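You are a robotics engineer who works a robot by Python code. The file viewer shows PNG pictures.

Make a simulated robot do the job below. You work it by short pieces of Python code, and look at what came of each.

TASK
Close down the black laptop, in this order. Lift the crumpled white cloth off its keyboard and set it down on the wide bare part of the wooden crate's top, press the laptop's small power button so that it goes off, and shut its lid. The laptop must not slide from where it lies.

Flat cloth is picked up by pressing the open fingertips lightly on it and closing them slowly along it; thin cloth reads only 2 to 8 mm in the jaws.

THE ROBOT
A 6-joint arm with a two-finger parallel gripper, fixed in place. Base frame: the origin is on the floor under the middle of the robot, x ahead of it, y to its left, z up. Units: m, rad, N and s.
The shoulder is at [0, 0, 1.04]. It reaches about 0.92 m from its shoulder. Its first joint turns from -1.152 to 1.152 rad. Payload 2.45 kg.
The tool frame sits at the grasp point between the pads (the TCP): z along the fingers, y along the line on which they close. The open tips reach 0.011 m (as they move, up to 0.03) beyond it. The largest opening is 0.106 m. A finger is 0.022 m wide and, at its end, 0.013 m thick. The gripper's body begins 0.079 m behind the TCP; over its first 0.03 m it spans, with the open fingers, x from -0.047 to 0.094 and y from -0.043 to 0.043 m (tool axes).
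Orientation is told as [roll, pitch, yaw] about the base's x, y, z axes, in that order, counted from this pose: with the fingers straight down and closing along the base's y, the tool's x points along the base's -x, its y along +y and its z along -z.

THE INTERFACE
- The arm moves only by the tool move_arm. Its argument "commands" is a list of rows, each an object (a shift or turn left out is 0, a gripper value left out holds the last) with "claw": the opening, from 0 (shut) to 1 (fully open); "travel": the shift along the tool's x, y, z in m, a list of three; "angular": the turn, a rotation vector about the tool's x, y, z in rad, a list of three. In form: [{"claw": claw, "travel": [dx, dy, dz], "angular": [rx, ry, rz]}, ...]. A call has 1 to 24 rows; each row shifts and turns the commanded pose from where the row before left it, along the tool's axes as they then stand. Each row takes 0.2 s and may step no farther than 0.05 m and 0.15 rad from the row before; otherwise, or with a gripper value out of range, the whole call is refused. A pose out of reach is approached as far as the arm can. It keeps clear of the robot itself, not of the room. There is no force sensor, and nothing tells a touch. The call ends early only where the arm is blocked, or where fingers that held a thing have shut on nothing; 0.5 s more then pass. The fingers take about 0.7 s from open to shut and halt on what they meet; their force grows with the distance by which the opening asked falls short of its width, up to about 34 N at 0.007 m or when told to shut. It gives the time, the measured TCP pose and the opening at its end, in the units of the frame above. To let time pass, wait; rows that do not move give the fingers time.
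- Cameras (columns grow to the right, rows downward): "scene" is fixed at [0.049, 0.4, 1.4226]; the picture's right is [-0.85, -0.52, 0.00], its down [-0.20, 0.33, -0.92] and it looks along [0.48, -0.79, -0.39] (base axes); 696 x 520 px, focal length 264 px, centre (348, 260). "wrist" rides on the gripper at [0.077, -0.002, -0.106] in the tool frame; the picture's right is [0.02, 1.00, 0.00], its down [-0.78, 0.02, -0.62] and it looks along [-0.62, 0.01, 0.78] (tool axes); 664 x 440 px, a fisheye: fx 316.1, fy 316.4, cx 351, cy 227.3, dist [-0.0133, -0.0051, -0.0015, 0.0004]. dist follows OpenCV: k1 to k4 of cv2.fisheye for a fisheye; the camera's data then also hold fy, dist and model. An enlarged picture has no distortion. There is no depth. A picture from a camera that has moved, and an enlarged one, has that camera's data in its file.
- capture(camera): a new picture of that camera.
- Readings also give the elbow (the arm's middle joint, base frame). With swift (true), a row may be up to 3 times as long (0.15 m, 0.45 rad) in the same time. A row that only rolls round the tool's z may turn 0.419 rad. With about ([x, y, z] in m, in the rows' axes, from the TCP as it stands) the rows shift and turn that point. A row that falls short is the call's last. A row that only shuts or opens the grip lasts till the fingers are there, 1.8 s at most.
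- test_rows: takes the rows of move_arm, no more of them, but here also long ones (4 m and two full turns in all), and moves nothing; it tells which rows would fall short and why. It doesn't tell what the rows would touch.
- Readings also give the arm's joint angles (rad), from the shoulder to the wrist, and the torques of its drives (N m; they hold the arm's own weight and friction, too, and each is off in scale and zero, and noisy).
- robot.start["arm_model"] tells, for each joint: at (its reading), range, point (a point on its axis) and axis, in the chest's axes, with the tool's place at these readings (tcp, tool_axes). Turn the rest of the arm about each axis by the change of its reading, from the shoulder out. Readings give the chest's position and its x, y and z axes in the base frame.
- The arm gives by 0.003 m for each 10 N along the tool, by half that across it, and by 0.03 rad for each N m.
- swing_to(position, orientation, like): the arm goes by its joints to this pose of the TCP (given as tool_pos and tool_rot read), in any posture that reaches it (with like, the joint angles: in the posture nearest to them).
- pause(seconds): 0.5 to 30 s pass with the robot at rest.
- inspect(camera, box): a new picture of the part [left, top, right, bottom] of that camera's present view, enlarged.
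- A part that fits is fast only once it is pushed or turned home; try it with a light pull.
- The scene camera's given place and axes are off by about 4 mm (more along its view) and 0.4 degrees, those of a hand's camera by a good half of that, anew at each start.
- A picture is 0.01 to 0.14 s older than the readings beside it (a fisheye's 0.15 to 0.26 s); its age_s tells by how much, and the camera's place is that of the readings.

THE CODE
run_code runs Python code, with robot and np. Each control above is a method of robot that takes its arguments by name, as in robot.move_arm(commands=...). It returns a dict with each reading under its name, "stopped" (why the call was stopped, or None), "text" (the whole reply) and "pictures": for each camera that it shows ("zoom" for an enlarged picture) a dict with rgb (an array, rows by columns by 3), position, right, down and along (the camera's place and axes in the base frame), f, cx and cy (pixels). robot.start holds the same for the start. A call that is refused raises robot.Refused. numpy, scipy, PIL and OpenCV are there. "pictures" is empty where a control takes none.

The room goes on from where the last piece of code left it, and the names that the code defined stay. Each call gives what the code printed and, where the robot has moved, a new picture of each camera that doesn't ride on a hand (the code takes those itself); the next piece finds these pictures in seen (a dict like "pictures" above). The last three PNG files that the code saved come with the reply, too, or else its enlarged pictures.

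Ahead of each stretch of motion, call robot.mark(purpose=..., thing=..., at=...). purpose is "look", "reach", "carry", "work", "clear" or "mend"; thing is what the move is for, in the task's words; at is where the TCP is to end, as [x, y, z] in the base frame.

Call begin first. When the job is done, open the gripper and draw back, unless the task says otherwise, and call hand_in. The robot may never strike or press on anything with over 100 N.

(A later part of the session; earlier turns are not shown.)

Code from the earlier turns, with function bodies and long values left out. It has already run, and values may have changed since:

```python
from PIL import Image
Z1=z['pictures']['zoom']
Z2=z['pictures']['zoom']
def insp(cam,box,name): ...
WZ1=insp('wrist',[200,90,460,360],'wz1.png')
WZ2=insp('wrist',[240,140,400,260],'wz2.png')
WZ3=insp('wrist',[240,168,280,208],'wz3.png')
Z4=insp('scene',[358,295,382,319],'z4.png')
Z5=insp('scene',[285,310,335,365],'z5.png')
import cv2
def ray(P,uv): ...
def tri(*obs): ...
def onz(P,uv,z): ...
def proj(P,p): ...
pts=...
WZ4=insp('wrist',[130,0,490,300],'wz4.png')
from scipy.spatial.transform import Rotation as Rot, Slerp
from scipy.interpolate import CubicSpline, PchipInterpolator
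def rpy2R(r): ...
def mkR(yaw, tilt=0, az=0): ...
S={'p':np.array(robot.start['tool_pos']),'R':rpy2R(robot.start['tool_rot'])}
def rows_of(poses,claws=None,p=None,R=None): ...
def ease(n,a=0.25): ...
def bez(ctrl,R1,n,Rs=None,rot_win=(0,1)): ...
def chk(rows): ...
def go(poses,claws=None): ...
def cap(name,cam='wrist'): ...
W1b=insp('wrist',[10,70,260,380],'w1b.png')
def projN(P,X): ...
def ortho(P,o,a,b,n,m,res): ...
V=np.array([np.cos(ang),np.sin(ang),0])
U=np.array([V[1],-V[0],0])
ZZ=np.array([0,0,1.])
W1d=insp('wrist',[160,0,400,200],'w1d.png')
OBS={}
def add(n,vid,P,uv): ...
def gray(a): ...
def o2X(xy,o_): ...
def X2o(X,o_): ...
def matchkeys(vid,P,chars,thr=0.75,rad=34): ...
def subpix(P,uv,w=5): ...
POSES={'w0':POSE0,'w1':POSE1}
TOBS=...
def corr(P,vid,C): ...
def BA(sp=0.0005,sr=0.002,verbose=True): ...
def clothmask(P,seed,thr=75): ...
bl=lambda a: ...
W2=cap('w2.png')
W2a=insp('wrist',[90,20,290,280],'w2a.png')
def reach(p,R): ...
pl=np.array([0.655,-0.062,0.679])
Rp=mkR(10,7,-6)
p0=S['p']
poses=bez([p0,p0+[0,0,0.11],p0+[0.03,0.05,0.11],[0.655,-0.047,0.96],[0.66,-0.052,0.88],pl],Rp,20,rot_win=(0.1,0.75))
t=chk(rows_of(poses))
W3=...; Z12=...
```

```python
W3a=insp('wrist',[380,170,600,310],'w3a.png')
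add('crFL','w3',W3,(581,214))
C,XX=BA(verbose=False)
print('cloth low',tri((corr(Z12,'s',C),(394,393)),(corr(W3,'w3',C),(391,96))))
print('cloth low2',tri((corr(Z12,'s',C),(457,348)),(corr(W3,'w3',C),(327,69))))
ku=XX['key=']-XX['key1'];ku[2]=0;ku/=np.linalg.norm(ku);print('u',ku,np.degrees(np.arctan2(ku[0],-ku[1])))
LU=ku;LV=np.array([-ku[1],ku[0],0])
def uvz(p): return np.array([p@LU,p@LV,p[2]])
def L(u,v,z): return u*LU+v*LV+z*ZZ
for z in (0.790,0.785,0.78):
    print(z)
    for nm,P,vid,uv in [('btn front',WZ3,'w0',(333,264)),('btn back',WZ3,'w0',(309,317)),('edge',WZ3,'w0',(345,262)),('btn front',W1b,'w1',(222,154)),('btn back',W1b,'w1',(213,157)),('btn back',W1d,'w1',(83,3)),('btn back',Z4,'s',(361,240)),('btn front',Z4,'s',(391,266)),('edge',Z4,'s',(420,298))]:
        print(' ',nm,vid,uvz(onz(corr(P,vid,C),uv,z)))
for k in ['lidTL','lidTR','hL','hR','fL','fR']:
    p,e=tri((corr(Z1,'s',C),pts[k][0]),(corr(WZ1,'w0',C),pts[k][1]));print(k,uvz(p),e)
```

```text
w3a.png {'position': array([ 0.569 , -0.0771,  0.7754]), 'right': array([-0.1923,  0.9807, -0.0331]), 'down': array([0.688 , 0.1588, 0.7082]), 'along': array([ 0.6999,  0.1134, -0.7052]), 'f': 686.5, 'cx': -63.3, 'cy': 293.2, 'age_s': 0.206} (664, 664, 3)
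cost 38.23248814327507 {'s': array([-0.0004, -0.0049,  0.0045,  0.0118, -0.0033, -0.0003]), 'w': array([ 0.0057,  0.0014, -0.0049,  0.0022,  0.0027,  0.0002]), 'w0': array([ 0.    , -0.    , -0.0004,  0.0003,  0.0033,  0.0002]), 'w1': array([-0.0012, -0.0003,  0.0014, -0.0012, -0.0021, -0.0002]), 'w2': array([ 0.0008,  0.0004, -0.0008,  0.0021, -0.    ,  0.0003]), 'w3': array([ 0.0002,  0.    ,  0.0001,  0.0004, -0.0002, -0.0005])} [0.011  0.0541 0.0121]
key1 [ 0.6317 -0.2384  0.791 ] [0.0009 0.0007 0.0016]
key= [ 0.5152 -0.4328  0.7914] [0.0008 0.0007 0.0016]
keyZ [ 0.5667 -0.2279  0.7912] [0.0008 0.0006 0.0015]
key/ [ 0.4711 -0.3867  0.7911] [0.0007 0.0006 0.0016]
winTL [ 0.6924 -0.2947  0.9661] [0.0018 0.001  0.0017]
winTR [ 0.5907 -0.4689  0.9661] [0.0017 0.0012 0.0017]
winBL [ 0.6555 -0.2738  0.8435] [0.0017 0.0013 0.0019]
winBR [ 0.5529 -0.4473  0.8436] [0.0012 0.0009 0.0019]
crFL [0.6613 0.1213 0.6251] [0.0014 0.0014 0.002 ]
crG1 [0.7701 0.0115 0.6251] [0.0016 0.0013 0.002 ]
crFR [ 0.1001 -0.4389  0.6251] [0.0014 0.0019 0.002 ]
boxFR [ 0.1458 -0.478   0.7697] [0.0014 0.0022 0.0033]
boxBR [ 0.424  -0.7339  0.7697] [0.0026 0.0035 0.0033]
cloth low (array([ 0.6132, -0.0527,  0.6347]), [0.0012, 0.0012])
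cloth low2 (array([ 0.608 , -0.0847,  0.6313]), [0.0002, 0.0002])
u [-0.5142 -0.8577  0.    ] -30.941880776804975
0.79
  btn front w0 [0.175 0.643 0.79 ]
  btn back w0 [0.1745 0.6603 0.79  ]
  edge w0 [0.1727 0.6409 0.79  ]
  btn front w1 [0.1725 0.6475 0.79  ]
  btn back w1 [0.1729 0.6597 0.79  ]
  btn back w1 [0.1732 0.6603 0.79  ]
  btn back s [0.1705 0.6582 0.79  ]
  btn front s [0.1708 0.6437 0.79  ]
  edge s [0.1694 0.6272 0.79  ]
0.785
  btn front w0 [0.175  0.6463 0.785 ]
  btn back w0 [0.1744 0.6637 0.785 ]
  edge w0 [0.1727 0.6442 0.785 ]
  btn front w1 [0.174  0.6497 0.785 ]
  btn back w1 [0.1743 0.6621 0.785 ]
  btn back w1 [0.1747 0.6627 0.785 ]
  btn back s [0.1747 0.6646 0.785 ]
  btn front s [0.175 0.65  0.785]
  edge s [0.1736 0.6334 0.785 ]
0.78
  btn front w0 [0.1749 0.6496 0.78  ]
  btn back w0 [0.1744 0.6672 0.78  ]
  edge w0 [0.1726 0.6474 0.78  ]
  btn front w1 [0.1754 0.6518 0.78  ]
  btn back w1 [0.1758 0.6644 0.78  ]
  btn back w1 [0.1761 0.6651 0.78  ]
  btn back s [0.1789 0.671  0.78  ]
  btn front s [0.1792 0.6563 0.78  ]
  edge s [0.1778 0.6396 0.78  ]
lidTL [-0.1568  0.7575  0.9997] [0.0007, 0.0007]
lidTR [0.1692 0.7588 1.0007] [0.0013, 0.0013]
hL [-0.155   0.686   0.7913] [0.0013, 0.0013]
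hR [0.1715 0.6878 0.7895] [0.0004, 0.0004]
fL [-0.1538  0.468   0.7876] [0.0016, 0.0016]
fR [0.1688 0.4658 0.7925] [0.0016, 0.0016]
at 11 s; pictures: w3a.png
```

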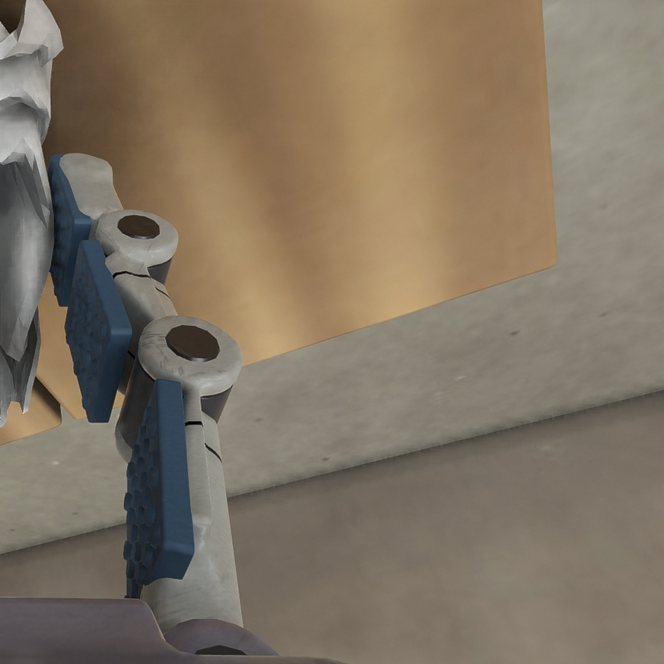

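```python
p0=S['p'].copy();p1=p0-[0,0,0.004]
robot.mark(purpose='carry',thing='crumpled white cloth',at=[float(x) for x in p1])
r=go([(p1,Rp)])
up=p1+[-0.008,0,0.125]
robot.mark(purpose='clear',thing='crumpled white cloth',at=[float(x) for x in up])
poses=[(p1,Rp)]+bez([p1,up],Rp,7)
r=go(poses,[1.0]+[None]*7)
POSES['w4']=(S['mp'].copy(),S['mR'].copy())
W4=cap('w4.png')
Z13=insp('scene',[230,290,400,420],'z13.png')
```

```text
time_s: 11.8
tool_pos: [0.6563, -0.0619, 0.6779]
tool_rot: [-0.031, -0.115, 0.178]
grip_width: 0.0499
joint angles: [0.096, 1.429, 0.0, 2.255, 0.002, 1.452, -0.271]
joint torques: [-0.06, -12.76, -0.09, -4.78, 0.04, 0.21, 0.0]
elbow: [0.3083, -0.0289, 1.0833]
joints allow a turn about the tool's z of: [3.142, -2.618]
chest position: [0.0007, 0.0005, 1.0399]
chest axes: [[1.0, 0.0, 0.0001], [0.0, 1.0, 0.0], [-0.0001, 0.0, 1.0]]
stopped None err [0.0013 0.0001 0.0029] [0.0023 0.0029 0.0018]
time_s: 14.4
tool_pos: [0.6456, -0.061, 0.8014]
tool_rot: [-0.032, -0.117, 0.178]
grip_width: 0.1062
joint angles: [0.094, 1.107, 0.0, 2.133, 0.0, 1.45, -0.271]
joint torques: [-0.27, -13.64, -0.16, -6.57, -0.05, -0.04, 0.03]
elbow: [0.2798, -0.0255, 1.1798]
joints allow a turn about the tool's z of: [3.142, -2.618]
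chest position: [0.0008, 0.0005, 1.0399]
chest axes: [[1.0, 0.0, 0.0], [0.0, 1.0, 0.0], [0.0, 0.0, 1.0]]
stopped None err [-0.0014  0.001   0.0014] [0.0017 0.0007 0.0017]
z13.png {'position': array([0.049 , 0.4   , 1.4226]), 'right': array([-0.8531, -0.5218,  0.    ]), 'down': array([-0.2026,  0.3312, -0.9216]), 'along': array([ 0.4808, -0.7862, -0.3882]), 'f': 1055.8, 'cx': 480.0, 'cy': -120.0, 'age_s': 0.043} (520, 696, 3)
at 14 s; pictures: scene, w4.png, z13.png
```

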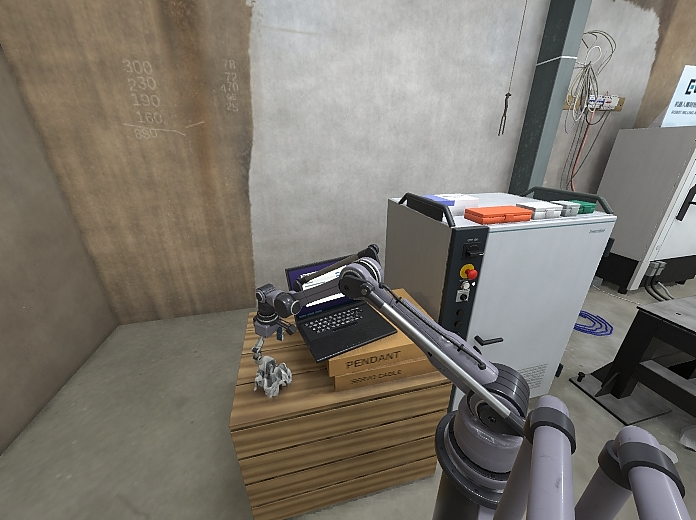

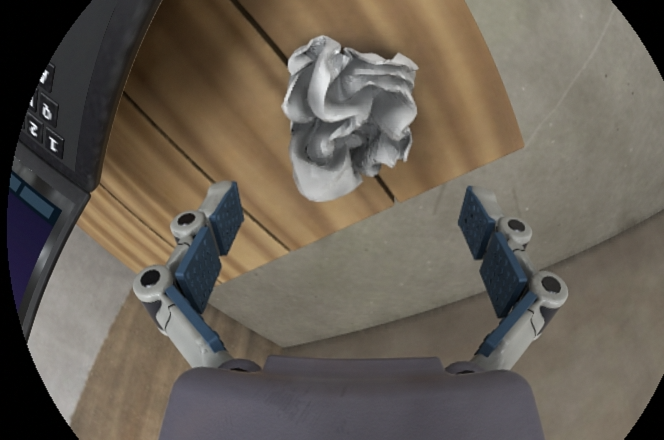

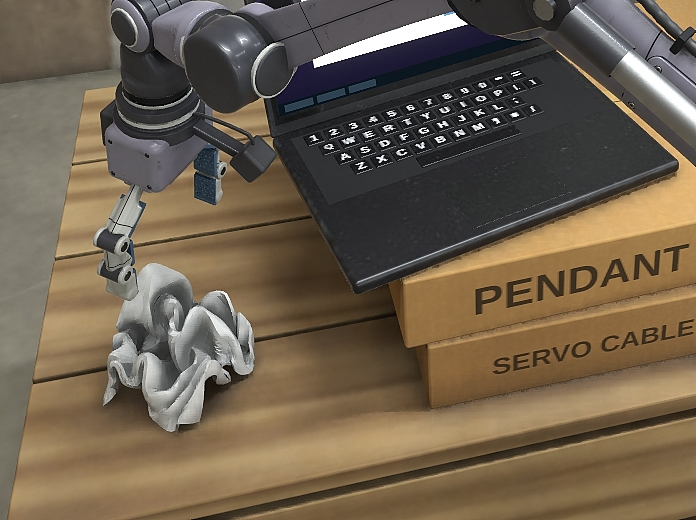

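```python
W4a=insp('wrist',[10,50,150,230],'w4a.png')
W4b=insp('wrist',[370,110,540,230],'w4b.png')
yawL=np.degrees(np.arctan2(LV[1],LV[0]))
def RL(tu,tv):
    # lean fingers by tu toward -u, then by tv toward +v
    R=Rot.from_rotvec(LU*np.radians(tv)).as_matrix()@Rot.from_rotvec(LV*np.radians(tu)).as_matrix()@mkR(yawL)
    return R
Rb=RL(18,11);print('z axis',uvz(Rb[:,2]),'y',uvz(Rb[:,1]),'x',uvz(Rb[:,0]))
tipR=np.array([0,-0.054,0.0115])
pre=L(0.212,0.6565,0.815)-Rb@tipR;print(uvz(pre))
p0=S['p'].copy();u0=uvz(p0)
poses=bez([p0,L(u0[0],u0[1],0.93),L(-0.17,0.56,0.92),L(0.10,0.60,0.93),pre],Rb,15,rot_win=(0.05,0.9))
for p,R in poses: print(uvz(p),uvz(p+R@tipR),uvz(p+R@[-.047,0,-.09]))
t=chk(rows_of(poses))
print(reach(L(0.172,0.6565,0.779)-Rb@tipR,Rb))
if 'every row' in t['text']:
    robot.mark(purpose='reach',thing="laptop's power button",at=[float(x) for x in pre])
    r=go(poses)
    POSES['w5']=(S['mp'].copy(),S['mR'].copy())
    W5=cap('w5.png')
    Z14=insp('scene',[330,270,410,330],'z14.png')
    c=projN(corr(W5,'w5',C),L(0.175,0.6565,0.783));print(c)
    W5a=insp('wrist',[int(c[0]-70),int(c[1]-60),int(c[0]+50),int(c[1]+60)],'w5a.png')
```

```text
w4a.png {'position': array([ 0.5587, -0.0765,  0.8983]), 'right': array([-0.1948,  0.9803, -0.0346]), 'down': array([0.6871, 0.1615, 0.7083]), 'along': array([ 0.6999,  0.1142, -0.705 ]), 'f': 307.4, 'cx': 659.1, 'cy': 659.1, 'age_s': 0.22} (664, 664, 3)
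w4b.png {'position': array([ 0.5587, -0.0765,  0.8983]), 'right': array([-0.1948,  0.9803, -0.0346]), 'down': array([0.6871, 0.1615, 0.7083]), 'along': array([ 0.6999,  0.1142, -0.705 ]), 'f': 992.1, 'cx': -60.0, 'cy': 551.2, 'age_s': 0.22} (664, 664, 3)
z axis [-0.309   0.1815 -0.9336] y [-0.9511 -0.059   0.3033] x [ 0.     -0.9816 -0.1908]
[0.1642 0.6512 0.8421]
[-0.2794  0.5868  0.8063] [-0.2391  0.6233  0.7967] [-0.3054  0.612   0.9011]
[-0.2776  0.5864  0.8251] [-0.2374  0.623   0.8155] [-0.3037  0.6117  0.9199]
[-0.268   0.5849  0.8549] [-0.2264  0.6196  0.8442] [-0.2906  0.6115  0.9502]
[-0.2376  0.5821  0.886 ] [-0.1943  0.614   0.8737] [-0.2552  0.6105  0.9819]
[-0.1937  0.5809  0.9031] [-0.1488  0.6098  0.889 ] [-0.2058  0.6109  0.9993]
[-0.1471  0.5821  0.9106] [-0.1009  0.6078  0.8947] [-0.1535  0.6133  1.0071]
[-0.1001  0.5854  0.913 ] [-0.0528  0.6078  0.8952] [-0.1007  0.6173  1.0094]
[-0.0531  0.5904  0.9118] [-0.0051  0.6095  0.8921] [-0.048   0.6227  1.008 ]
[-0.0065  0.5973  0.9077] [0.0418 0.6129 0.8862] [0.0043 0.6295 1.0034]
[0.0393 0.6061 0.9005] [0.0878 0.6182 0.8771] [0.0559 0.6379 0.9955]
[0.0839 0.6171 0.8895] [0.1322 0.6258 0.8642] [0.1062 0.6481 0.9836]
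[0.1232 0.6299 0.8741] [0.171  0.6354 0.8471] [0.1506 0.6598 0.9672]
[0.1481 0.641  0.8585] [0.1959 0.6463 0.8314] [0.1759 0.6708 0.9515]
[0.1606 0.6486 0.8466] [0.2085 0.6538 0.8195] [0.1885 0.6784 0.9396]
[0.1642 0.6512 0.8421] [0.212  0.6565 0.815 ] [0.192  0.681  0.9351]
n 15 max step 0.04725046862620305 0.07799165947816257
every row is in reach
every row is in reach
time_s: 17.7
tool_pos: [0.4742, -0.4753, 0.8438]
tool_rot: [0.314, -0.192, -0.541]
grip_width: 0.1062
joint angles: [0.904, 1.162, 0.0, 1.962, 0.361, 1.511, -0.403]
joint torques: [-0.14, -14.69, -0.09, -6.85, 0.56, -0.04, 0.03]
elbow: [0.1752, -0.2261, 1.1638]
joints allow a turn about the tool's z of: [3.316, -2.618]
chest position: [0.0008, 0.0005, 1.0399]
chest axes: [[1.0, 0.0, 0.0], [0.0, 1.0, 0.0], [0.0, 0.0, 1.0]]
stopped None err [0.0001 0.0004 0.0017] [-0.0001  0.0001 -0.001 ]
z14.png {'position': array([0.0489, 0.4   , 1.4226]), 'right': array([-0.8531, -0.5218,  0.    ]), 'down': array([-0.2026,  0.3312, -0.9216]), 'along': array([ 0.4808, -0.7862, -0.3882]), 'f': 2287.5, 'cx': 157.3, 'cy': -86.7, 'age_s': 0.025} (520, 696, 3)
[295.5913 153.7132]
w5a.png {'position': array([ 0.3769, -0.4551,  0.9259]), 'right': array([0.4207, 0.8559, 0.3006]), 'down': array([ 0.4706, -0.4893,  0.7343]), 'along': array([ 0.7756, -0.1675, -0.6086]), 'f': 1516.5, 'cx': 690.3, 'cy': 732.3, 'age_s': 0.201} (664, 664, 3)
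at 18 s; pictures: scene, w5.png, z14.png, w5a.png
```

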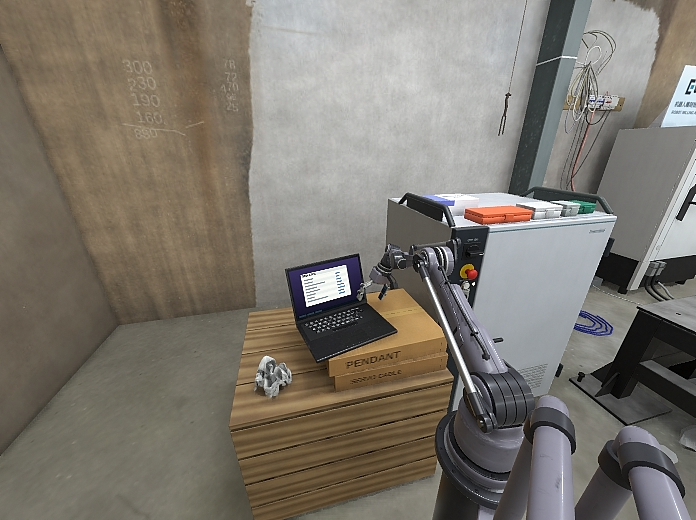

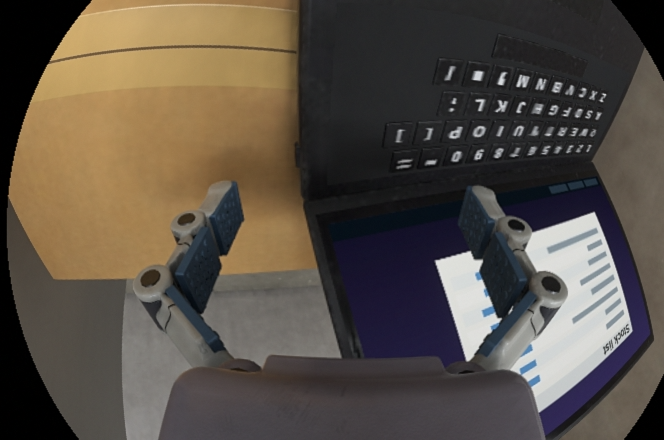

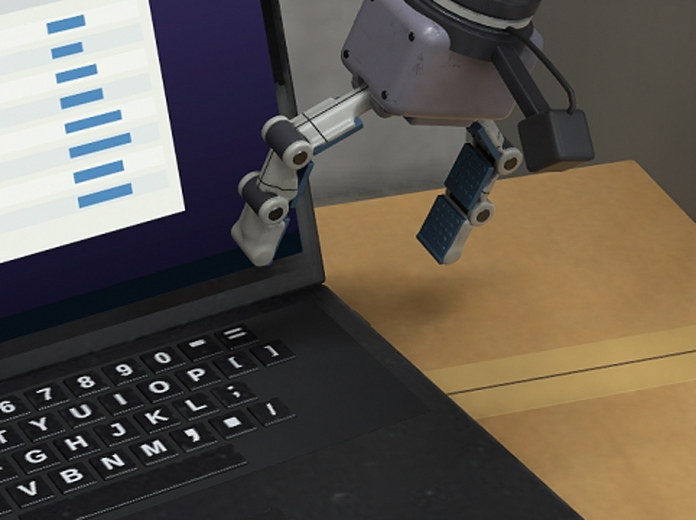

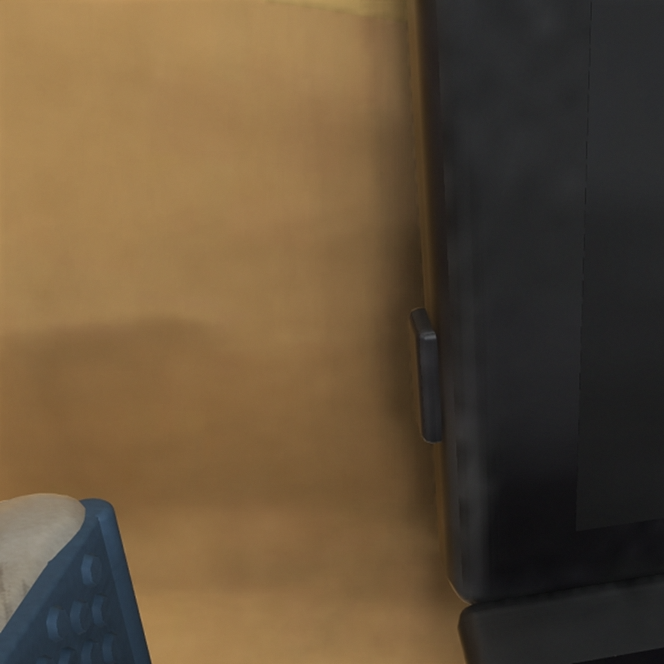

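```python
W5b=insp('wrist',[380,40,610,180],'w5b.png')
matchkeys('w5',W5b,'34567890-=ERTYUIOP[]KL;/')
matchkeys('w4',W4a,'12Q')
matchkeys('s',Z14,'7890-=IOP[]KL;/',rad=45)
add('winBR','w5',W5,subpix(W5,(436,260),3));add('winBL','w5',W5,subpix(W5,(595,212),3))
add('crFL','w4',W4,(523.5,147.5));add('crG1','w4',W4,(396,202))
add('boxBR','w5',W5,(53,279))
TOBS+=[('s',Z14,'w5',(-1,-1),(416,236)),('s',Z14,'w5',(1,-1),(441,265))]
add('boxTape','w5',W5,(49,62));add('boxTape','w0',WZ4,(211,316));add('boxTape','s',Z2,(530,185));del OBS['boxTape'][0]
C,XX=BA()
ku=XX['key=']-XX['key1'];print(np.degrees(np.arctan2(ku[0],-ku[1])))
P5=corr(W5a,'w5',C)
print('btn top front',*(lambda p,e:(uvz(p),e))(*tri((P5,(421,336)),(corr(Z4,'s',C),(391,266)),(corr(WZ3,'w0',C),(331,275)),(corr(W1b,'w1',C),(222,154)))))
print('btn top back',*(lambda p,e:(uvz(p),e))(*tri((P5,(423,442)),(corr(Z4,'s',C),(361,240)),(corr(WZ3,'w0',C),(309,317)),(corr(W1d,'w1',C),(83,3)))))
def onu(P,uv,u):
    o_,d=ray(P,uv);return uvz(o_+d*(u-o_@LU)/(d@LU))
def onv(P,uv,v):
    o_,d=ray(P,uv);return uvz(o_+d*(v-o_@LV)/(d@LV))
for z in(0.787,0.785,0.783):
    a=uvz(onz(P5,(421,336),z));print(z,a,uvz(onz(P5,(423,442),z)),'bottom front',onv(P5,(410,310),a[1]),'root',uvz(onz(P5,(438,334),z)))
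# box top height from the tape's seam line
for z in (0.768,0.770,0.772,0.774,0.776):
    a=onz(corr(W5,'w5',C),(290,50.5),z);b=onz(corr(W5,'w5',C),(100,53),z);n=np.cross(b-a,ZZ);n/=np.linalg.norm(n)
    print(z,[(onz(corr(P,v_,C),uv,z)-a)@n for P,v_,uv in[(Z4,'s',(535,396)),(Z4,'s',(690,368)),(WZ3,'w0',(430,91)),(WZ2,'w0',(0,59)),(W1b,'w1',(264,140))]])
W5c=insp('wrist',[275,130,320,175],'w5c.png')
Z15=insp('scene',[360,285,392,317],'z15.png')
```

```text
w5b.png {'position': array([ 0.3769, -0.4551,  0.9259]), 'right': array([0.4207, 0.8559, 0.3006]), 'down': array([ 0.4706, -0.4893,  0.7343]), 'along': array([ 0.7756, -0.1675, -0.6086]), 'f': 524.8, 'cx': -48.9, 'cy': 629.1, 'age_s': 0.201} (664, 664, 3)
w5  3:12.1,-15.8 4:11.8,-15.9 5:11.7,-16.0 6:11.5,-16.1 7:11.4,-16.1 8:11.4,-16.3 9:11.5,-16.4 0:11.6,-16.5 -:11.7,-16.7 =:12.2,-16.8 E:12.1,-15.6 R:11.8,-15.6 T:11.6,-15.7 Y:11.5,-15.7 U:11.4,-15.8 I:11.4,-15.9 O:11.5,-16.0 P:11.6,-16.1 [:12.0,-16.0 ]:12.1,-16.0 K:11.5,-15.5 L:11.7,-15.4 ;:11.7,-15.4 /:11.8,-15.1
w4  1:15.3,-22.2 2:18.2,-22.5 Q:16.5,-20.0
s  7:29.6,-17.5 8:30.8,-18.3 9:31.9,-19.2 0:33.0,-20.1 -:34.0,-21.0 =:35.2,-21.9 I:31.3,-18.1 O:32.4,-19.2 P:33.5,-20.1 [:34.6,-20.9 ]:35.8,-21.6 K:31.8,-18.4 L:32.8,-19.2 ;:34.0,-20.0 /:34.6,-20.2
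crFL w3 [0.0761 2.5547]
crFL w4 [-1.8262 -1.3948]
boxFR s [ 2.6588 -0.5787]
tool s (-1, -1) [-0.5406  0.4783]
tool s (1, -1) [0.0023 0.5291]
tool s (-1, -1) [-3.2641 -2.6313]
tool s (1, -1) [-0.6557 -3.917 ]
tool w1 (1, -1) [ 2.5863 -0.6729]
tool w1 (-1, -1) [ 0.2307 -2.1009]
tool w1 (1, 1) [-1.1479 -0.6275]
tool w1 (-1, 1) [ 1.4242 -1.4179]
tool s (-1, -1) [-0.5462 -1.1967]
tool s (1, -1) [-1.5348 -2.9831]
cost 64.46879922512758 {'s': array([ 0.0009, -0.0025,  0.0036,  0.0096, -0.005 , -0.0034]), 'w': array([ 0.0067,  0.0008, -0.0062, -0.0018,  0.0012, -0.0003]), 'w0': array([ 0.0001, -0.0005, -0.0004, -0.003 ,  0.0034, -0.0011]), 'w1': array([-0.0008, -0.0009,  0.0016, -0.0013, -0.0041, -0.0004]), 'w2': array([ 0.0014,  0.0002, -0.0007,  0.0021, -0.0006,  0.0004]), 'w3': array([ 0.0003,  0.0001,  0.0003,  0.0009, -0.0002, -0.0008]), 'w4': array([ 0.    ,  0.0003, -0.002 ,  0.0012,  0.0001,  0.0005]), 'w5': array([-0.0008,  0.0008,  0.001 ,  0.005 , -0.001 ,  0.0017])} [0.0111 0.0546 0.012 ]
key1 [ 0.632  -0.239   0.7925] [0.0006 0.0006 0.0012]
key= [ 0.5152 -0.4333  0.7928] [0.0006 0.0005 0.0012]
keyZ [ 0.5669 -0.2284  0.7927] [0.0006 0.0005 0.0012]
key/ [ 0.4712 -0.3873  0.7928] [0.0006 0.0004 0.0012]
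winTL [ 0.6928 -0.2957  0.9675] [0.0016 0.001  0.0015]
winTR [ 0.5904 -0.4698  0.9675] [0.0016 0.0011 0.0015]
winBL [ 0.6563 -0.2748  0.8445] [0.0013 0.001  0.0014]
winBR [ 0.5531 -0.4481  0.8445] [0.0009 0.0006 0.0014]
crFL [0.6609 0.1211 0.6286] [0.0011 0.001  0.0017]
crG1 [0.7696 0.011  0.6286] [0.0013 0.001  0.0017]
crFR [ 0.1001 -0.4378  0.6286] [0.0013 0.0018 0.0017]
boxFR [ 0.1455 -0.4778  0.7715] [0.0013 0.0018 0.0024]
boxBR [ 0.4222 -0.7332  0.7715] [0.0017 0.0029 0.0024]
boxTape [ 0.2853 -0.6057  0.7715] [0.0016 0.0022 0.0024]
-31.024689236384138
btn top front [0.1745 0.649  0.7873] [0.0004, 0.0004, 0.0003, 0.0006]
btn top back [0.1748 0.663  0.7874] [0.0002, 0.0005, 0.0003, 0.0006]
0.787 [0.1743 0.6487 0.787 ] [0.1749 0.6634 0.787 ] bottom front [0.1745 0.6487 0.7818] root [0.1724 0.6487 0.787 ]
0.785 [0.174  0.6501 0.785 ] [0.1745 0.665  0.785 ] bottom front [0.1742 0.6501 0.7797] root [0.1721 0.6501 0.785 ]
0.783 [0.1737 0.6515 0.783 ] [0.1742 0.6666 0.783 ] bottom front [0.1739 0.6515 0.7777] root [0.1717 0.6515 0.783 ]
0.768 [np.float64(-0.008324126893016454), np.float64(-0.008141060921622869), np.float64(-0.002275051123248448), np.float64(-0.0033271783191707125), np.float64(-0.0013761828151161776)]
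0.77 [np.float64(-0.006239097111689227), np.float64(-0.006056587444686111), np.float64(-0.0017333479684896716), np.float64(-0.0027817134950435638), np.float64(-0.0013533501631574933)]
0.772 [np.float64(-0.004154067330361934), np.float64(-0.003972113967749397), np.float64(-0.0011916448137309378), np.float64(-0.0022362486709165516), np.float64(-0.0013305175111988103)]
0.774 [np.float64(-0.002069037549034666), np.float64(-0.0018876404908124923), np.float64(-0.0006499416589722019), np.float64(-0.0016907838467895193), np.float64(-0.0013076848592400879)]
0.776 [np.float64(1.5992232292490817e-05), np.float64(0.00019683298612424905), np.float64(-0.00010823850421346691), np.float64(-0.0011453190226624213), np.float64(-0.001284852207281444)]
w5c.png {'position': array([ 0.3769, -0.4551,  0.9259]), 'right': array([0.4207, 0.8559, 0.3006]), 'down': array([ 0.4706, -0.4893,  0.7343]), 'along': array([ 0.7756, -0.1675, -0.6086]), 'f': 2477.0, 'cx': 769.5, 'cy': 941.6, 'age_s': 0.201} (664, 664, 3)
z15.png {'position': array([0.0489, 0.4   , 1.4226]), 'right': array([-0.8531, -0.5218,  0.    ]), 'down': array([-0.2026,  0.3312, -0.9216]), 'along': array([ 0.4808, -0.7862, -0.3882]), 'f': 4223.1, 'cx': -100.0, 'cy': -396.0, 'age_s': 0.025} (520, 696, 3)
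at 18 s; pictures: w5b.png, w5c.png, z15.png
```

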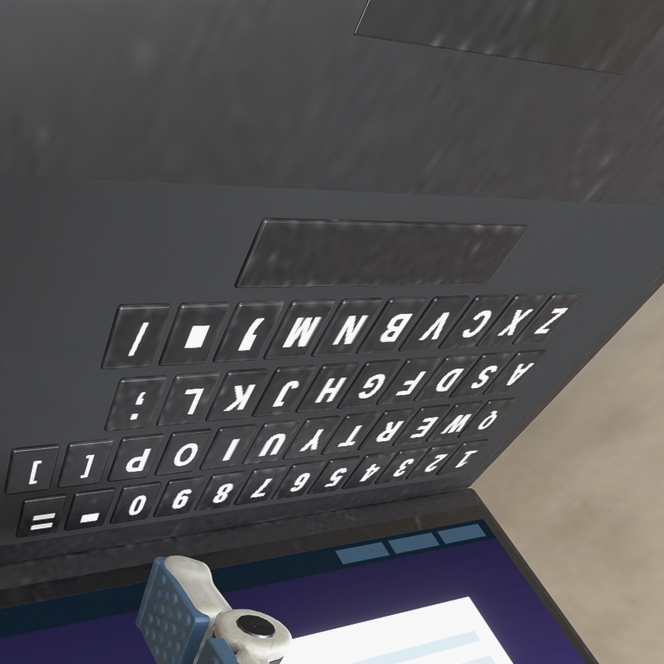

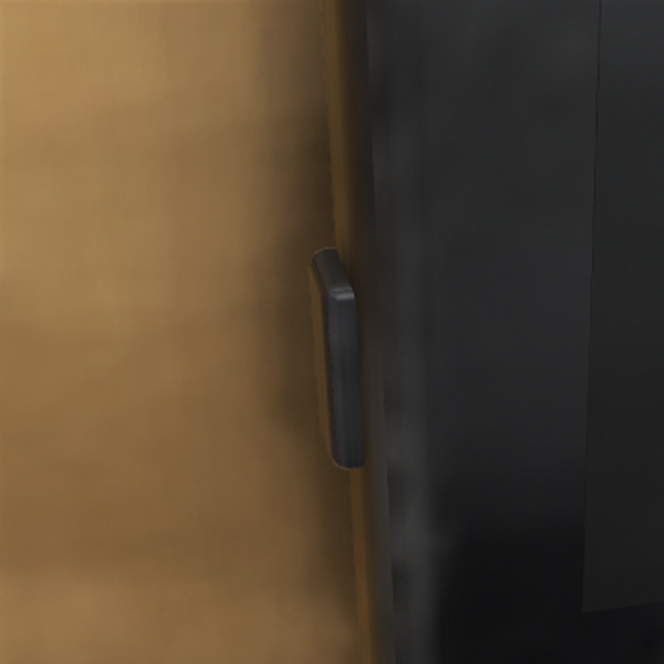

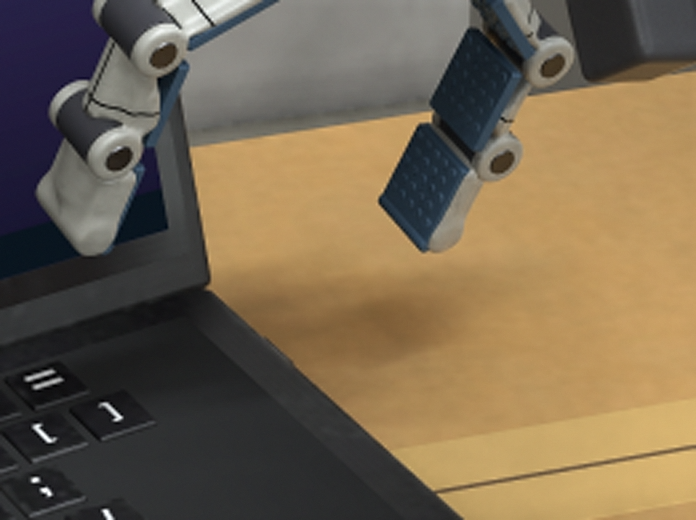

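```python
tipR=np.array([0,-0.0543,0.0118])
def truept(pid,t):
    p,R=POSES[pid];c=C.get(pid,C['w5']);return p+c[:3]+Rot.from_rotvec(c[3:]).as_matrix()@R@t
now=truept('w5',tipR);print(uvz(now),'reading',uvz(S['mp']+S['mR']@tipR))
tgt=S['mp']+(L(0.1805,0.656,0.7835)-now)
robot.mark(purpose='reach',thing="laptop's power button",at=[float(x) for x in tgt])
p0=S['p'].copy()
poses=bez([p0,tgt+0.014*LU,tgt],Rb,6)
r=go(poses)
POSES['w6']=(S['mp'].copy(),S['mR'].copy())
print(uvz(truept('w6',tipR)))
W6=cap('w6.png')
W6b=insp('wrist',[330,40,610,200],'w6b.png')
W6a=insp('wrist',[205,160,285,240],'w6a.png')
Z16=insp('scene',[350,288,386,320],'z16.png')
Image.fromarray(W6['rgb']).save('w6.png')
```

```text
[0.2114 0.6554 0.817 ] reading [0.2118 0.6564 0.8163]
time_s: 19.2
tool_pos: [0.4894, -0.4485, 0.8093]
tool_rot: [0.312, -0.192, -0.54]
grip_width: 0.1062
joint angles: [0.86, 1.185, 0.0, 2.065, 0.358, 1.494, -0.363]
joint torques: [-0.14, -14.41, -0.19, -6.75, 0.62, -0.01, 0.05]
elbow: [0.1885, -0.22, 1.158]
joints allow a turn about the tool's z of: [3.316, -2.618]
chest position: [0.0008, 0.0005, 1.0399]
chest axes: [[1.0, 0.0, 0.0], [0.0, 1.0, 0.0], [0.0, 0.0, 1.0]]
stopped None err [-0.0012  0.0006 -0.001 ] [-0.0018  0.0011 -0.0004]
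[0.1807 0.6547 0.7826]
w6b.png {'position': array([ 0.3912, -0.4305,  0.8937]), 'right': array([0.4216, 0.8565, 0.2979]), 'down': array([ 0.4701, -0.4874,  0.7358]), 'along': array([ 0.7754, -0.1701, -0.6081]), 'f': 463.0, 'cx': 35.0, 'cy': 579.1, 'age_s': 0.208} (664, 664, 3)
w6a.png {'position': array([ 0.3912, -0.4305,  0.8937]), 'right': array([0.4216, 0.8565, 0.2979]), 'down': array([ 0.4701, -0.4874,  0.7358]), 'along': array([ 0.7754, -0.1701, -0.6081]), 'f': 2241.6, 'cx': 1139.6, 'cy': 545.6, 'age_s': 0.208} (664, 664, 3)
z16.png {'position': array([0.049 , 0.4   , 1.4226]), 'right': array([-0.8531, -0.5218,  0.    ]), 'down': array([-0.2026,  0.3312, -0.9216]), 'along': array([ 0.4808, -0.7862, -0.3882]), 'f': 4223.1, 'cx': 28.0, 'cy': -444.0, 'age_s': 0.032} (520, 696, 3)
at 19 s; pictures: scene, w6a.png, z16.png, w6.png
```

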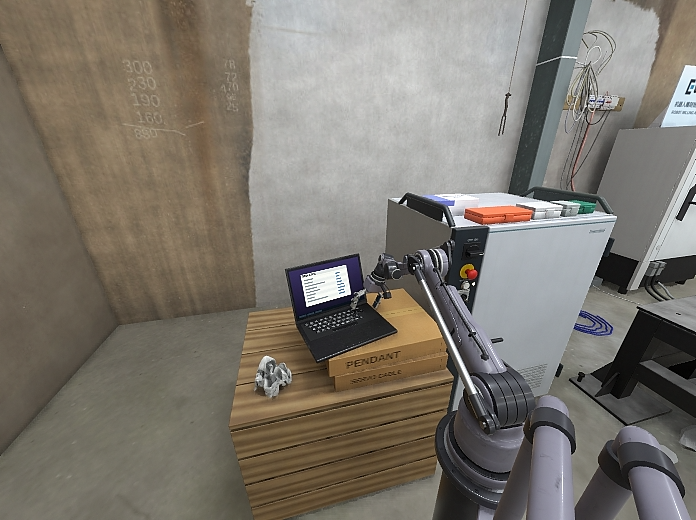

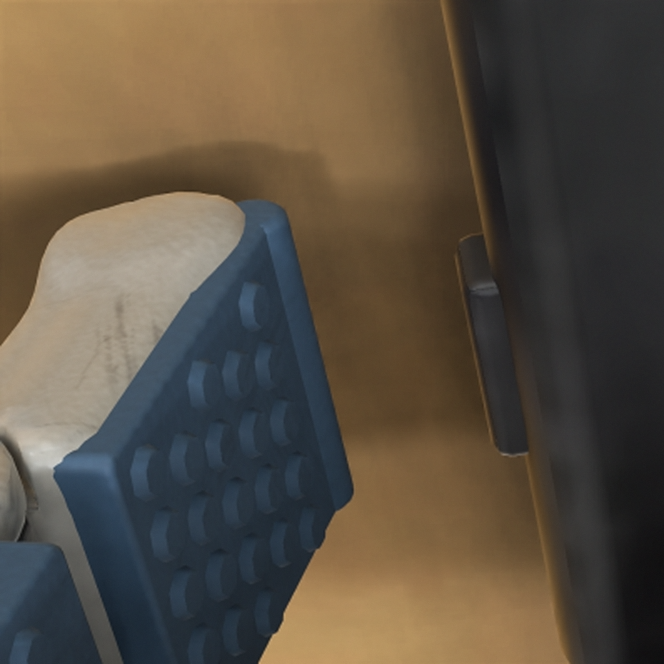

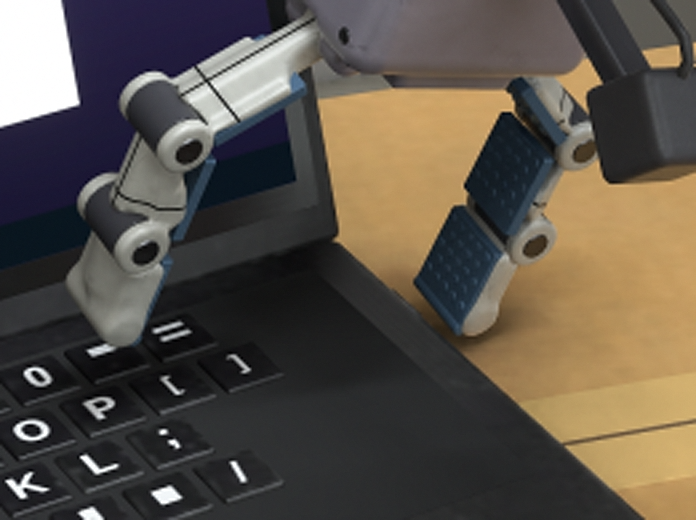

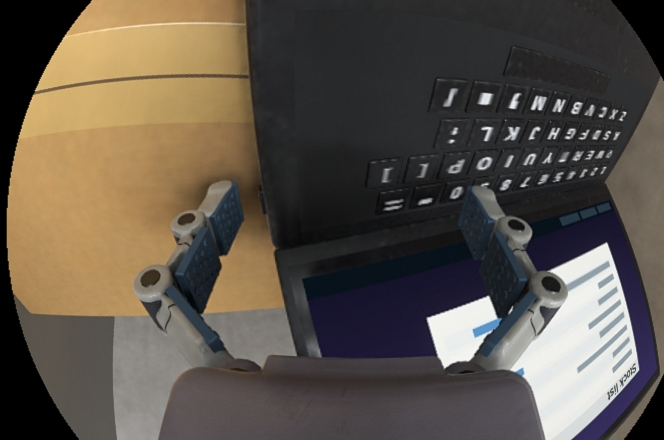

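```python
matchkeys('w6',W6b,'34-=RTYUIOP[]KL;/')
add('winBR','w6',W6,subpix(W6,(427,318),3));add('winBL','w6',W6,subpix(W6,(607,243),3))
TOBS+=[('s',Z16,'w6',(-1,-1),(414,283)),('s',Z16,'w6',(1,-1),(457,336))]
C,XX=BA(verbose=False)
P6=corr(W6a,'w6',C);Ps=corr(Z16,'s',C);P5=corr(W5a,'w5',C)
sh=lambda n,pe:print(n,uvz(pe[0]),pe[1])
sh('pad near',tri((P6,(286,207)),(Ps,(457,336))))
sh('pad far',tri((P6,(354,497)),(Ps,(414,283))))
print('model',uvz(truept('w6',np.array([.011,-.0546,.012]))),uvz(truept('w6',np.array([-.011,-.0546,.012]))))
sh('btn top front',tri((P6,(468,292)),(P5,(421,336)),(corr(Z4,'s',C),(391,266))))
sh('btn top back',tri((P6,(500,457)),(P5,(423,442)),(corr(Z4,'s',C),(361,240))))
print('btn bottom front',onv(P6,(456,240),0.649),'root',uvz(onz(P6,(499,290),0.7873)))
print('pad edge',uvz(onz(P6,(288,215),0.782)),uvz(onz(P6,(322,355),0.784)),uvz(onz(P6,(354,490),0.786)))
```

```text
w6  3:-14.5,-18.2 4:-13.4,-18.4 -:-3.0,-19.9 =:-1.0,-20.0 R:-13.0,-16.7 T:-11.6,-17.0 Y:-10.3,-16.8 U:-8.8,-16.9 I:-7.3,-17.2 O:-5.7,-17.3 P:-4.1,-17.5 [:-2.2,-17.5 ]:-0.3,-17.8 K:-6.8,-15.2 L:-5.0,-15.0 ;:-3.4,-15.4 /:-2.7,-12.7
cost 85.1789384830093 {'s': array([ 0.0012, -0.0038,  0.0048,  0.011 , -0.0053, -0.003 ]), 'w': array([ 0.0063,  0.0004, -0.0061, -0.003 ,  0.0008, -0.0001]), 'w0': array([ 0.0003, -0.0004, -0.0006, -0.0028,  0.003 , -0.0007]), 'w1': array([-0.0007, -0.0006,  0.0021, -0.0016, -0.0047, -0.0007]), 'w2': array([ 0.0015,  0.0006, -0.0001,  0.0012, -0.0014,  0.0005]), 'w3': array([ 0.0003,  0.0001,  0.0004,  0.0011, -0.0002, -0.0007]), 'w4': array([ 0.    ,  0.0003, -0.0012,  0.0009,  0.0001,  0.0005]), 'w5': array([-0.0005,  0.0021,  0.0016,  0.0041, -0.0009,  0.0011]), 'w6': array([-0.0004, -0.0028, -0.0013,  0.001 , -0.0007,  0.0011])} [0.0111 0.0542 0.0111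]
key1 [ 0.6322 -0.2386  0.7937] [0.0006 0.0006 0.0011]
key= [ 0.5154 -0.4325  0.794 ] [0.0006 0.0006 0.0011]
keyZ [ 0.5672 -0.228   0.7938] [0.0006 0.0005 0.0011]
key/ [ 0.4714 -0.3866  0.7939] [0.0005 0.0005 0.0011]
winTL [ 0.6929 -0.2955  0.9682] [0.0016 0.0009 0.0013]
winTR [ 0.5904 -0.469   0.9682] [0.0015 0.0011 0.0014]
winBL [ 0.6564 -0.2745  0.8455] [0.0012 0.0009 0.0012]
winBR [ 0.5531 -0.4473  0.8455] [0.0008 0.0007 0.0012]
crFL [0.6615 0.1212 0.6297] [0.0011 0.0009 0.0015]
crG1 [0.77   0.0111 0.6297] [0.0013 0.001  0.0015]
crFR [ 0.1012 -0.4369  0.6297] [0.0013 0.0018 0.0015]
boxFR [ 0.1465 -0.4768  0.7726] [0.0012 0.0018 0.0024]
boxBR [ 0.4225 -0.7314  0.7726] [0.0016 0.0029 0.0024]
boxTape [ 0.2859 -0.6044  0.7726] [0.0016 0.0023 0.0024]
pad near [0.1835 0.6463 0.78  ] [0.0003, 0.0003]
pad far [0.1837 0.6683 0.7844] [0.0004, 0.0004]
model [0.1839 0.6461 0.7782] [0.1839 0.6677 0.7824]
btn top front [0.1735 0.6478 0.789 ] [0.0001, 0.0, 0.0001]
btn top back [0.1737 0.6632 0.7883] [0.0002, 0.0003, 0.0001]
btn bottom front [0.1737 0.649  0.7825] root [0.1716 0.6494 0.7873]
pad edge [0.1832 0.6456 0.782 ] [0.1832 0.6557 0.784 ] [0.1833 0.6665 0.786 ]
at 19 s; pictures: none, as the robot has not moved
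```

```python
REF2=robot.inspect(camera='scene',box=[285,310,335,365])['pictures']['zoom']
def shift():
    z=robot.inspect(camera='scene',box=[285,310,335,365])['pictures']['zoom']
    out=[]
    for (x,y) in [(350,150),(500,130)]:
        t=gray(Z5['rgb'])[y-45:y+45,x-55:x+55];B=gray(z['rgb'])[y-75:y+75,x-85:x+85]
        M=cv2.matchTemplate(B,t,cv2.TM_CCOEFF_NORMED);_,mx,_,(i,j)=cv2.minMaxLoc(M)
        try:
            dx=0.5*(M[j,i-1]-M[j,i+1])/(M[j,i-1]-2*M[j,i]+M[j,i+1]);dy=0.5*(M[j-1,i]-M[j+1,i])/(M[j-1,i]-2*M[j,i]+M[j+1,i])
        except Exception: dx=dy=0
        out.append((uvz(onz(z,(x+i+dx-30,y+j+dy-30),.793)-onz(Z5,(x,y),.793))[:2],round(mx,2)))
    print('laptop shift u,v',out)
shift()
p0=S['p'].copy()
poses=[(p0-d*LU+dz*ZZ,Rb) for d,dz in[(0.003,0.0015),(0.0065,0.0025),(0.009,0.0025),(0.0102,0.0025),(0.011,0.0025)]]
robot.mark(purpose='work',thing="laptop's power button",at=[float(x) for x in poses[-1][0]])
r=go(poses)
POSES['w7']=(S['mp'].copy(),S['mR'].copy())
print('moved',uvz(S['mp']-POSES['w6'][0]))
shift()
W7a=insp('wrist',[205,160,285,240],'w7a.png')
W7=cap('w7.png')
```

```text
laptop shift u,v [(array([-0.0001, -0.0001]), 0.98), (array([-0.0001, -0.0001]), 0.98)]
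time_s: 20.3
tool_pos: [0.4938, -0.4435, 0.8138]
tool_rot: [0.309, -0.195, -0.543]
grip_width: 0.1062
joint angles: [0.846, 1.169, 0.0, 2.07, 0.354, 1.487, -0.349]
joint torques: [-2.68, -14.48, -0.16, -6.53, 1.44, 0.4, 0.05]
elbow: [0.1908, -0.2146, 1.161]
joints allow a turn about the tool's z of: [3.316, -2.618]
chest position: [0.0008, 0.0004, 1.0399]
chest axes: [[1.0, 0.0, 0.0], [0.0, 1.0, 0.0001], [0.0, -0.0001, 1.0]]
stopped None err [-0.0025 -0.0038  0.001 ] [-0.0059  0.     -0.004 ]
moved [-0.0066  0.0012  0.0045]
laptop shift u,v [(array([-0.0001, -0.0002]), 0.98), (array([-0.0001, -0.0002]), 0.98)]
w7a.png {'position': array([ 0.3968, -0.4222,  0.8957]), 'right': array([0.4246, 0.8564, 0.2936]), 'down': array([ 0.47  , -0.4857,  0.737 ]), 'along': array([ 0.7738, -0.175 , -0.6088]), 'f': 2241.6, 'cx': 1139.6, 'cy': 545.6, 'age_s': 0.213} (664, 664, 3)
at 20 s; pictures: scene, w7a.png, w7.png
```

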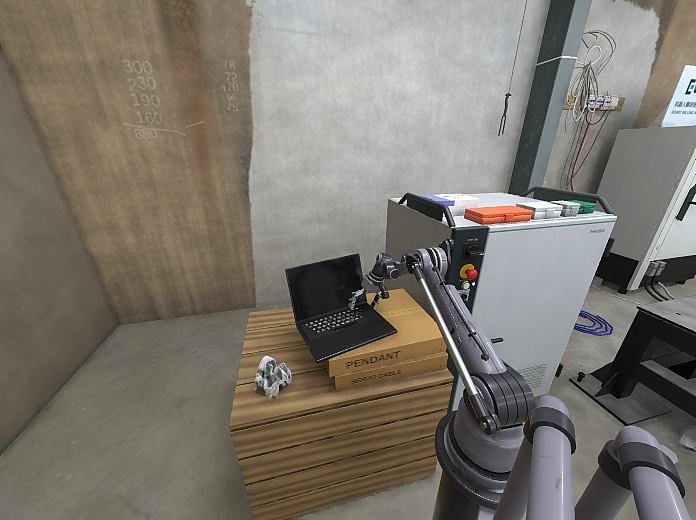

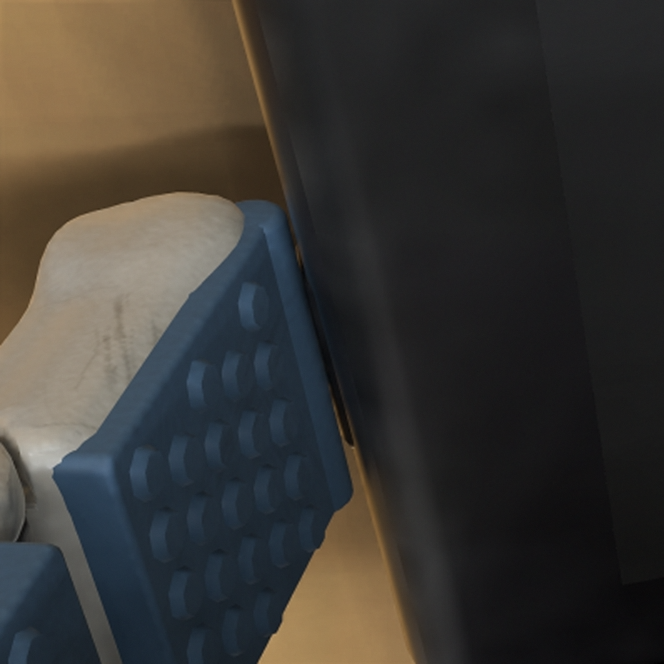

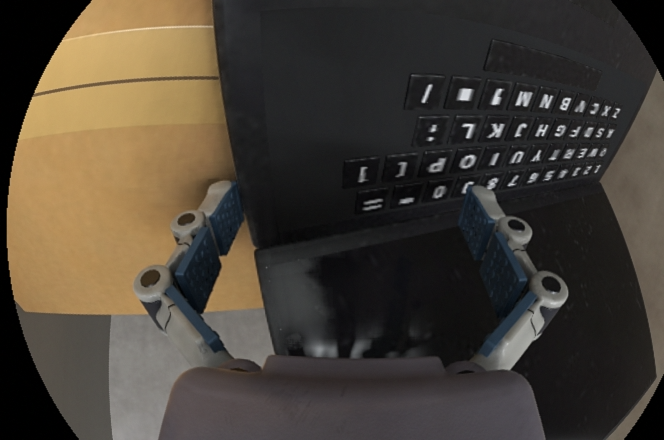

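```python
Z17=insp('scene',[278,260,302,280],'z17.png')
Z18=insp('scene',[286,312,310,332],'z18.png')
for k in ['lidTL','lidTR','hL','hR','fL','fR']:
    p,e=tri((corr(Z1,'s',C),pts[k][0]),(corr(WZ1,'w0',C),pts[k][1]));print(k,uvz(p),e)
for k in ['winTL','winTR','winBL','winBR']: print(k,uvz(XX[k]))
cor=np.array([0.011,0,0.0115])
for t_ in (28,31,34,37,40):
    R=RL(0,t_);print(t_,reach(L(0.03,0.778,1.012)-R@cor,R),'|',reach(L(0.03,0.782,0.988)-R@cor,R))
```

```text
z17.png {'position': array([0.049 , 0.3999, 1.4226]), 'right': array([-0.8531, -0.5218,  0.    ]), 'down': array([-0.2025,  0.3313, -0.9215]), 'along': array([ 0.4808, -0.7862, -0.3883]), 'f': 4223.1, 'cx': 1276.0, 'cy': 100.0, 'age_s': 0.036} (520, 696, 3)
z18.png {'position': array([0.049 , 0.3999, 1.4226]), 'right': array([-0.8531, -0.5218,  0.    ]), 'down': array([-0.2025,  0.3313, -0.9215]), 'along': array([ 0.4808, -0.7862, -0.3883]), 'f': 4223.1, 'cx': 1148.0, 'cy': -732.0, 'age_s': 0.036} (520, 696, 3)
lidTL [-0.1564  0.758   1.0022] [0.0006, 0.0006]
lidTR [0.1695 0.7583 1.003 ] [0.0012, 0.0012]
hL [-0.155   0.6864  0.7943] [0.0013, 0.0013]
hR [0.1711 0.6874 0.7923] [0.0004, 0.0004]
fL [-0.1543  0.4688  0.7898] [0.0016, 0.0016]
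fR [0.1684 0.4663 0.7942] [0.0015, 0.0015]
winTL [-0.1029  0.7463  0.9682]
winTR [0.0987 0.7475 0.9682]
winBL [-0.1021  0.7041  0.8455]
winBR [0.0992 0.7043 0.8455]
28 would fall short: row 1 (row 1: the arm is stretched; short by 0.012 m and 0.017 rad; no clear posture reaches | would fall short: row 1 (row 1: the arm is stretched; short by 0.005 m and 0.0 rad; no clear posture reaches t
31 every row is in reach | every row is in reach
34 every row is in reach | every row is in reach
37 every row is in reach | every row is in reach
40 every row is in reach | every row is in reach
at 20 s; pictures: scene, z17.png, z18.png
```

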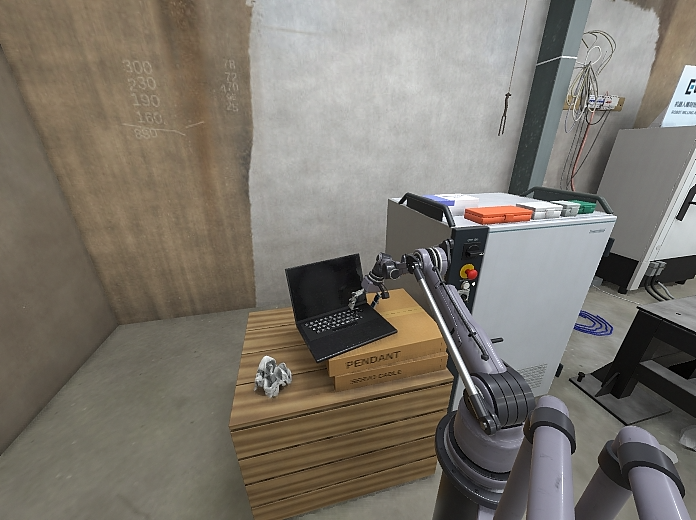

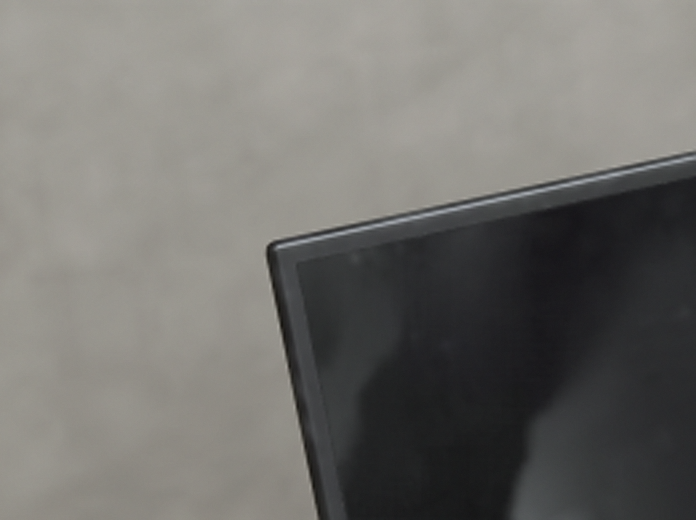

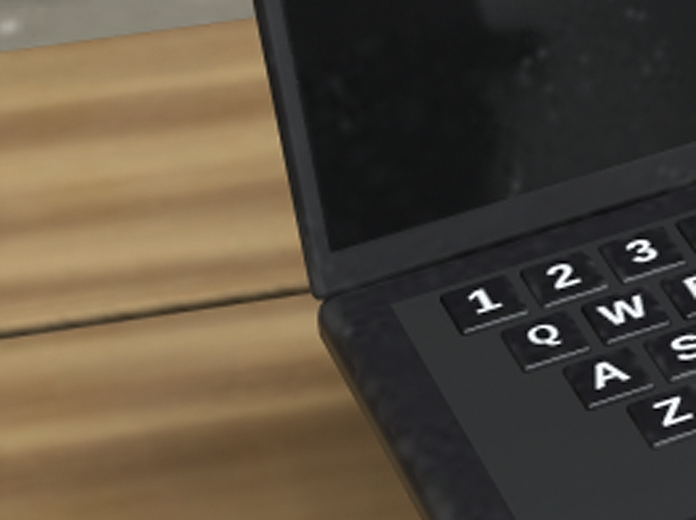

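```python
Rh=RL(0,32)
c_now=uvz(S['p']+S['R']@cor);print(c_now)
wp=np.array([c_now,c_now+[0.015,0,0.003],c_now+[0.027,0,0.03],[0.128,0.648,0.90],[0.08,0.682,0.99],[0.04,0.735,1.028],[0.03,0.768,1.016],[0.03,0.778,0.988]])
s_=np.r_[0,np.cumsum(np.linalg.norm(np.diff(wp,axis=0),axis=1))];sp=CubicSpline(s_,wp,bc_type='natural');print(s_[-1])
steps=np.array([8,14,22,32,40,44,44,40,32,24,18,14,10,6],float);ss=np.cumsum(steps)/steps.sum()
sl=Slerp([0,1],Rot.from_matrix([Rb,Rh]));poses=[]
for s in ss:
    R=sl(np.clip((s-0.06)/0.78,0,1)).as_matrix();c=sp(s*s_[-1]);poses.append((L(*c)-R@cor,R))
    p=poses[-1][0];print(c,'far corner',uvz(p+R@[-.011,0,.0115]),'body',uvz(p+R@[-.047,0,-.08]))
t=chk(rows_of(poses))
if 'every row' in t['text']:
    robot.mark(purpose='reach',thing="laptop's lid",at=[float(x) for x in poses[-1][0]])
    r=go(poses)
    POSES['w8']=(S['mp'].copy(),S['mR'].copy())
    shift()
    W8=cap('w8.png')
    Z19=insp('scene',[295,230,375,290],'z19.png')
```

```text
[0.1184 0.643  0.7999]
0.36747717234226135
[0.1272 0.643  0.8008] far corner [0.1272 0.6646 0.805 ] body [0.1554 0.6834 0.8973]
[0.1388 0.643  0.8079] far corner [0.1388 0.6646 0.8121] body [0.167  0.6832 0.9045]
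[0.1455 0.643  0.8317] far corner [0.1456 0.6645 0.8366] body [0.1717 0.6801 0.9301]
[0.1415 0.6442 0.8662] far corner [0.1417 0.6654 0.872 ] body [0.1647 0.6766 0.9669]
[0.1258 0.6488 0.9047] far corner [0.1261 0.6697 0.9116] body [0.1452 0.6755 1.0079]
[0.1066 0.6598 0.945 ] far corner [0.1069 0.6802 0.9531] body [0.1213 0.68   1.0504]
[0.0849 0.6776 0.9828] far corner [0.0851 0.6975 0.9922] body [0.0949 0.6912 1.0898]
[0.0618 0.7004 1.013 ] far corner [0.062  0.7198 1.0235] body [0.0673 0.7082 1.1209]
[0.0443 0.726  1.0269] far corner [0.0443 0.7449 1.0382] body [0.0462 0.729  1.1352]
[0.0344 0.7505 1.0262] far corner [0.0344 0.7691 1.0378] body [0.0344 0.7512 1.1345]
[0.0302 0.7667 1.0173] far corner [0.0302 0.7854 1.029 ] body [0.0302 0.7674 1.1257]
[0.0294 0.7739 1.0052] far corner [0.0294 0.7926 1.0169] body [0.0294 0.7746 1.1135]
[0.0297 0.7767 0.9947] far corner [0.0297 0.7954 1.0063] body [0.0297 0.7774 1.103 ]
[0.03  0.778 0.988] far corner [0.03   0.7967 0.9997] body [0.03   0.7787 1.0963]
n 14 max step 0.04737254379879189 0.07806401647835266
every row is in reach
time_s: 23.6
tool_pos: [0.6536, -0.4262, 1.0038]
tool_rot: [-0.001, -0.56, -0.542]
grip_width: 0.1062
joint angles: [0.585, 1.061, 0.0, 1.559, 0.028, 1.012, -0.052]
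joint torques: [-0.05, -14.42, -0.18, -8.2, 0.09, -0.44, 0.0]
elbow: [0.2258, -0.1458, 1.1919]
joints allow a turn about the tool's z of: [2.967, -2.967]
chest position: [0.0008, 0.0005, 1.0399]
chest axes: [[1.0, 0.0, 0.0], [0.0, 1.0, 0.0], [0.0, 0.0, 1.0]]
stopped None err [-0.001   0.0012  0.0002] [-0.0015 -0.0008 -0.0025]
laptop shift u,v [(array([-0.0001, -0.0001]), 0.99), (array([-0.0001, -0.    ]), 0.99)]
z19.png {'position': array([0.049 , 0.4   , 1.4226]), 'right': array([-0.8531, -0.5218,  0.    ]), 'down': array([-0.2026,  0.3312, -0.9216]), 'along': array([ 0.4809, -0.7862, -0.3882]), 'f': 2287.5, 'cx': 460.7, 'cy': 260.0, 'age_s': 0.034} (520, 696, 3)
at 24 s; pictures: scene, w8.png, z19.png
```

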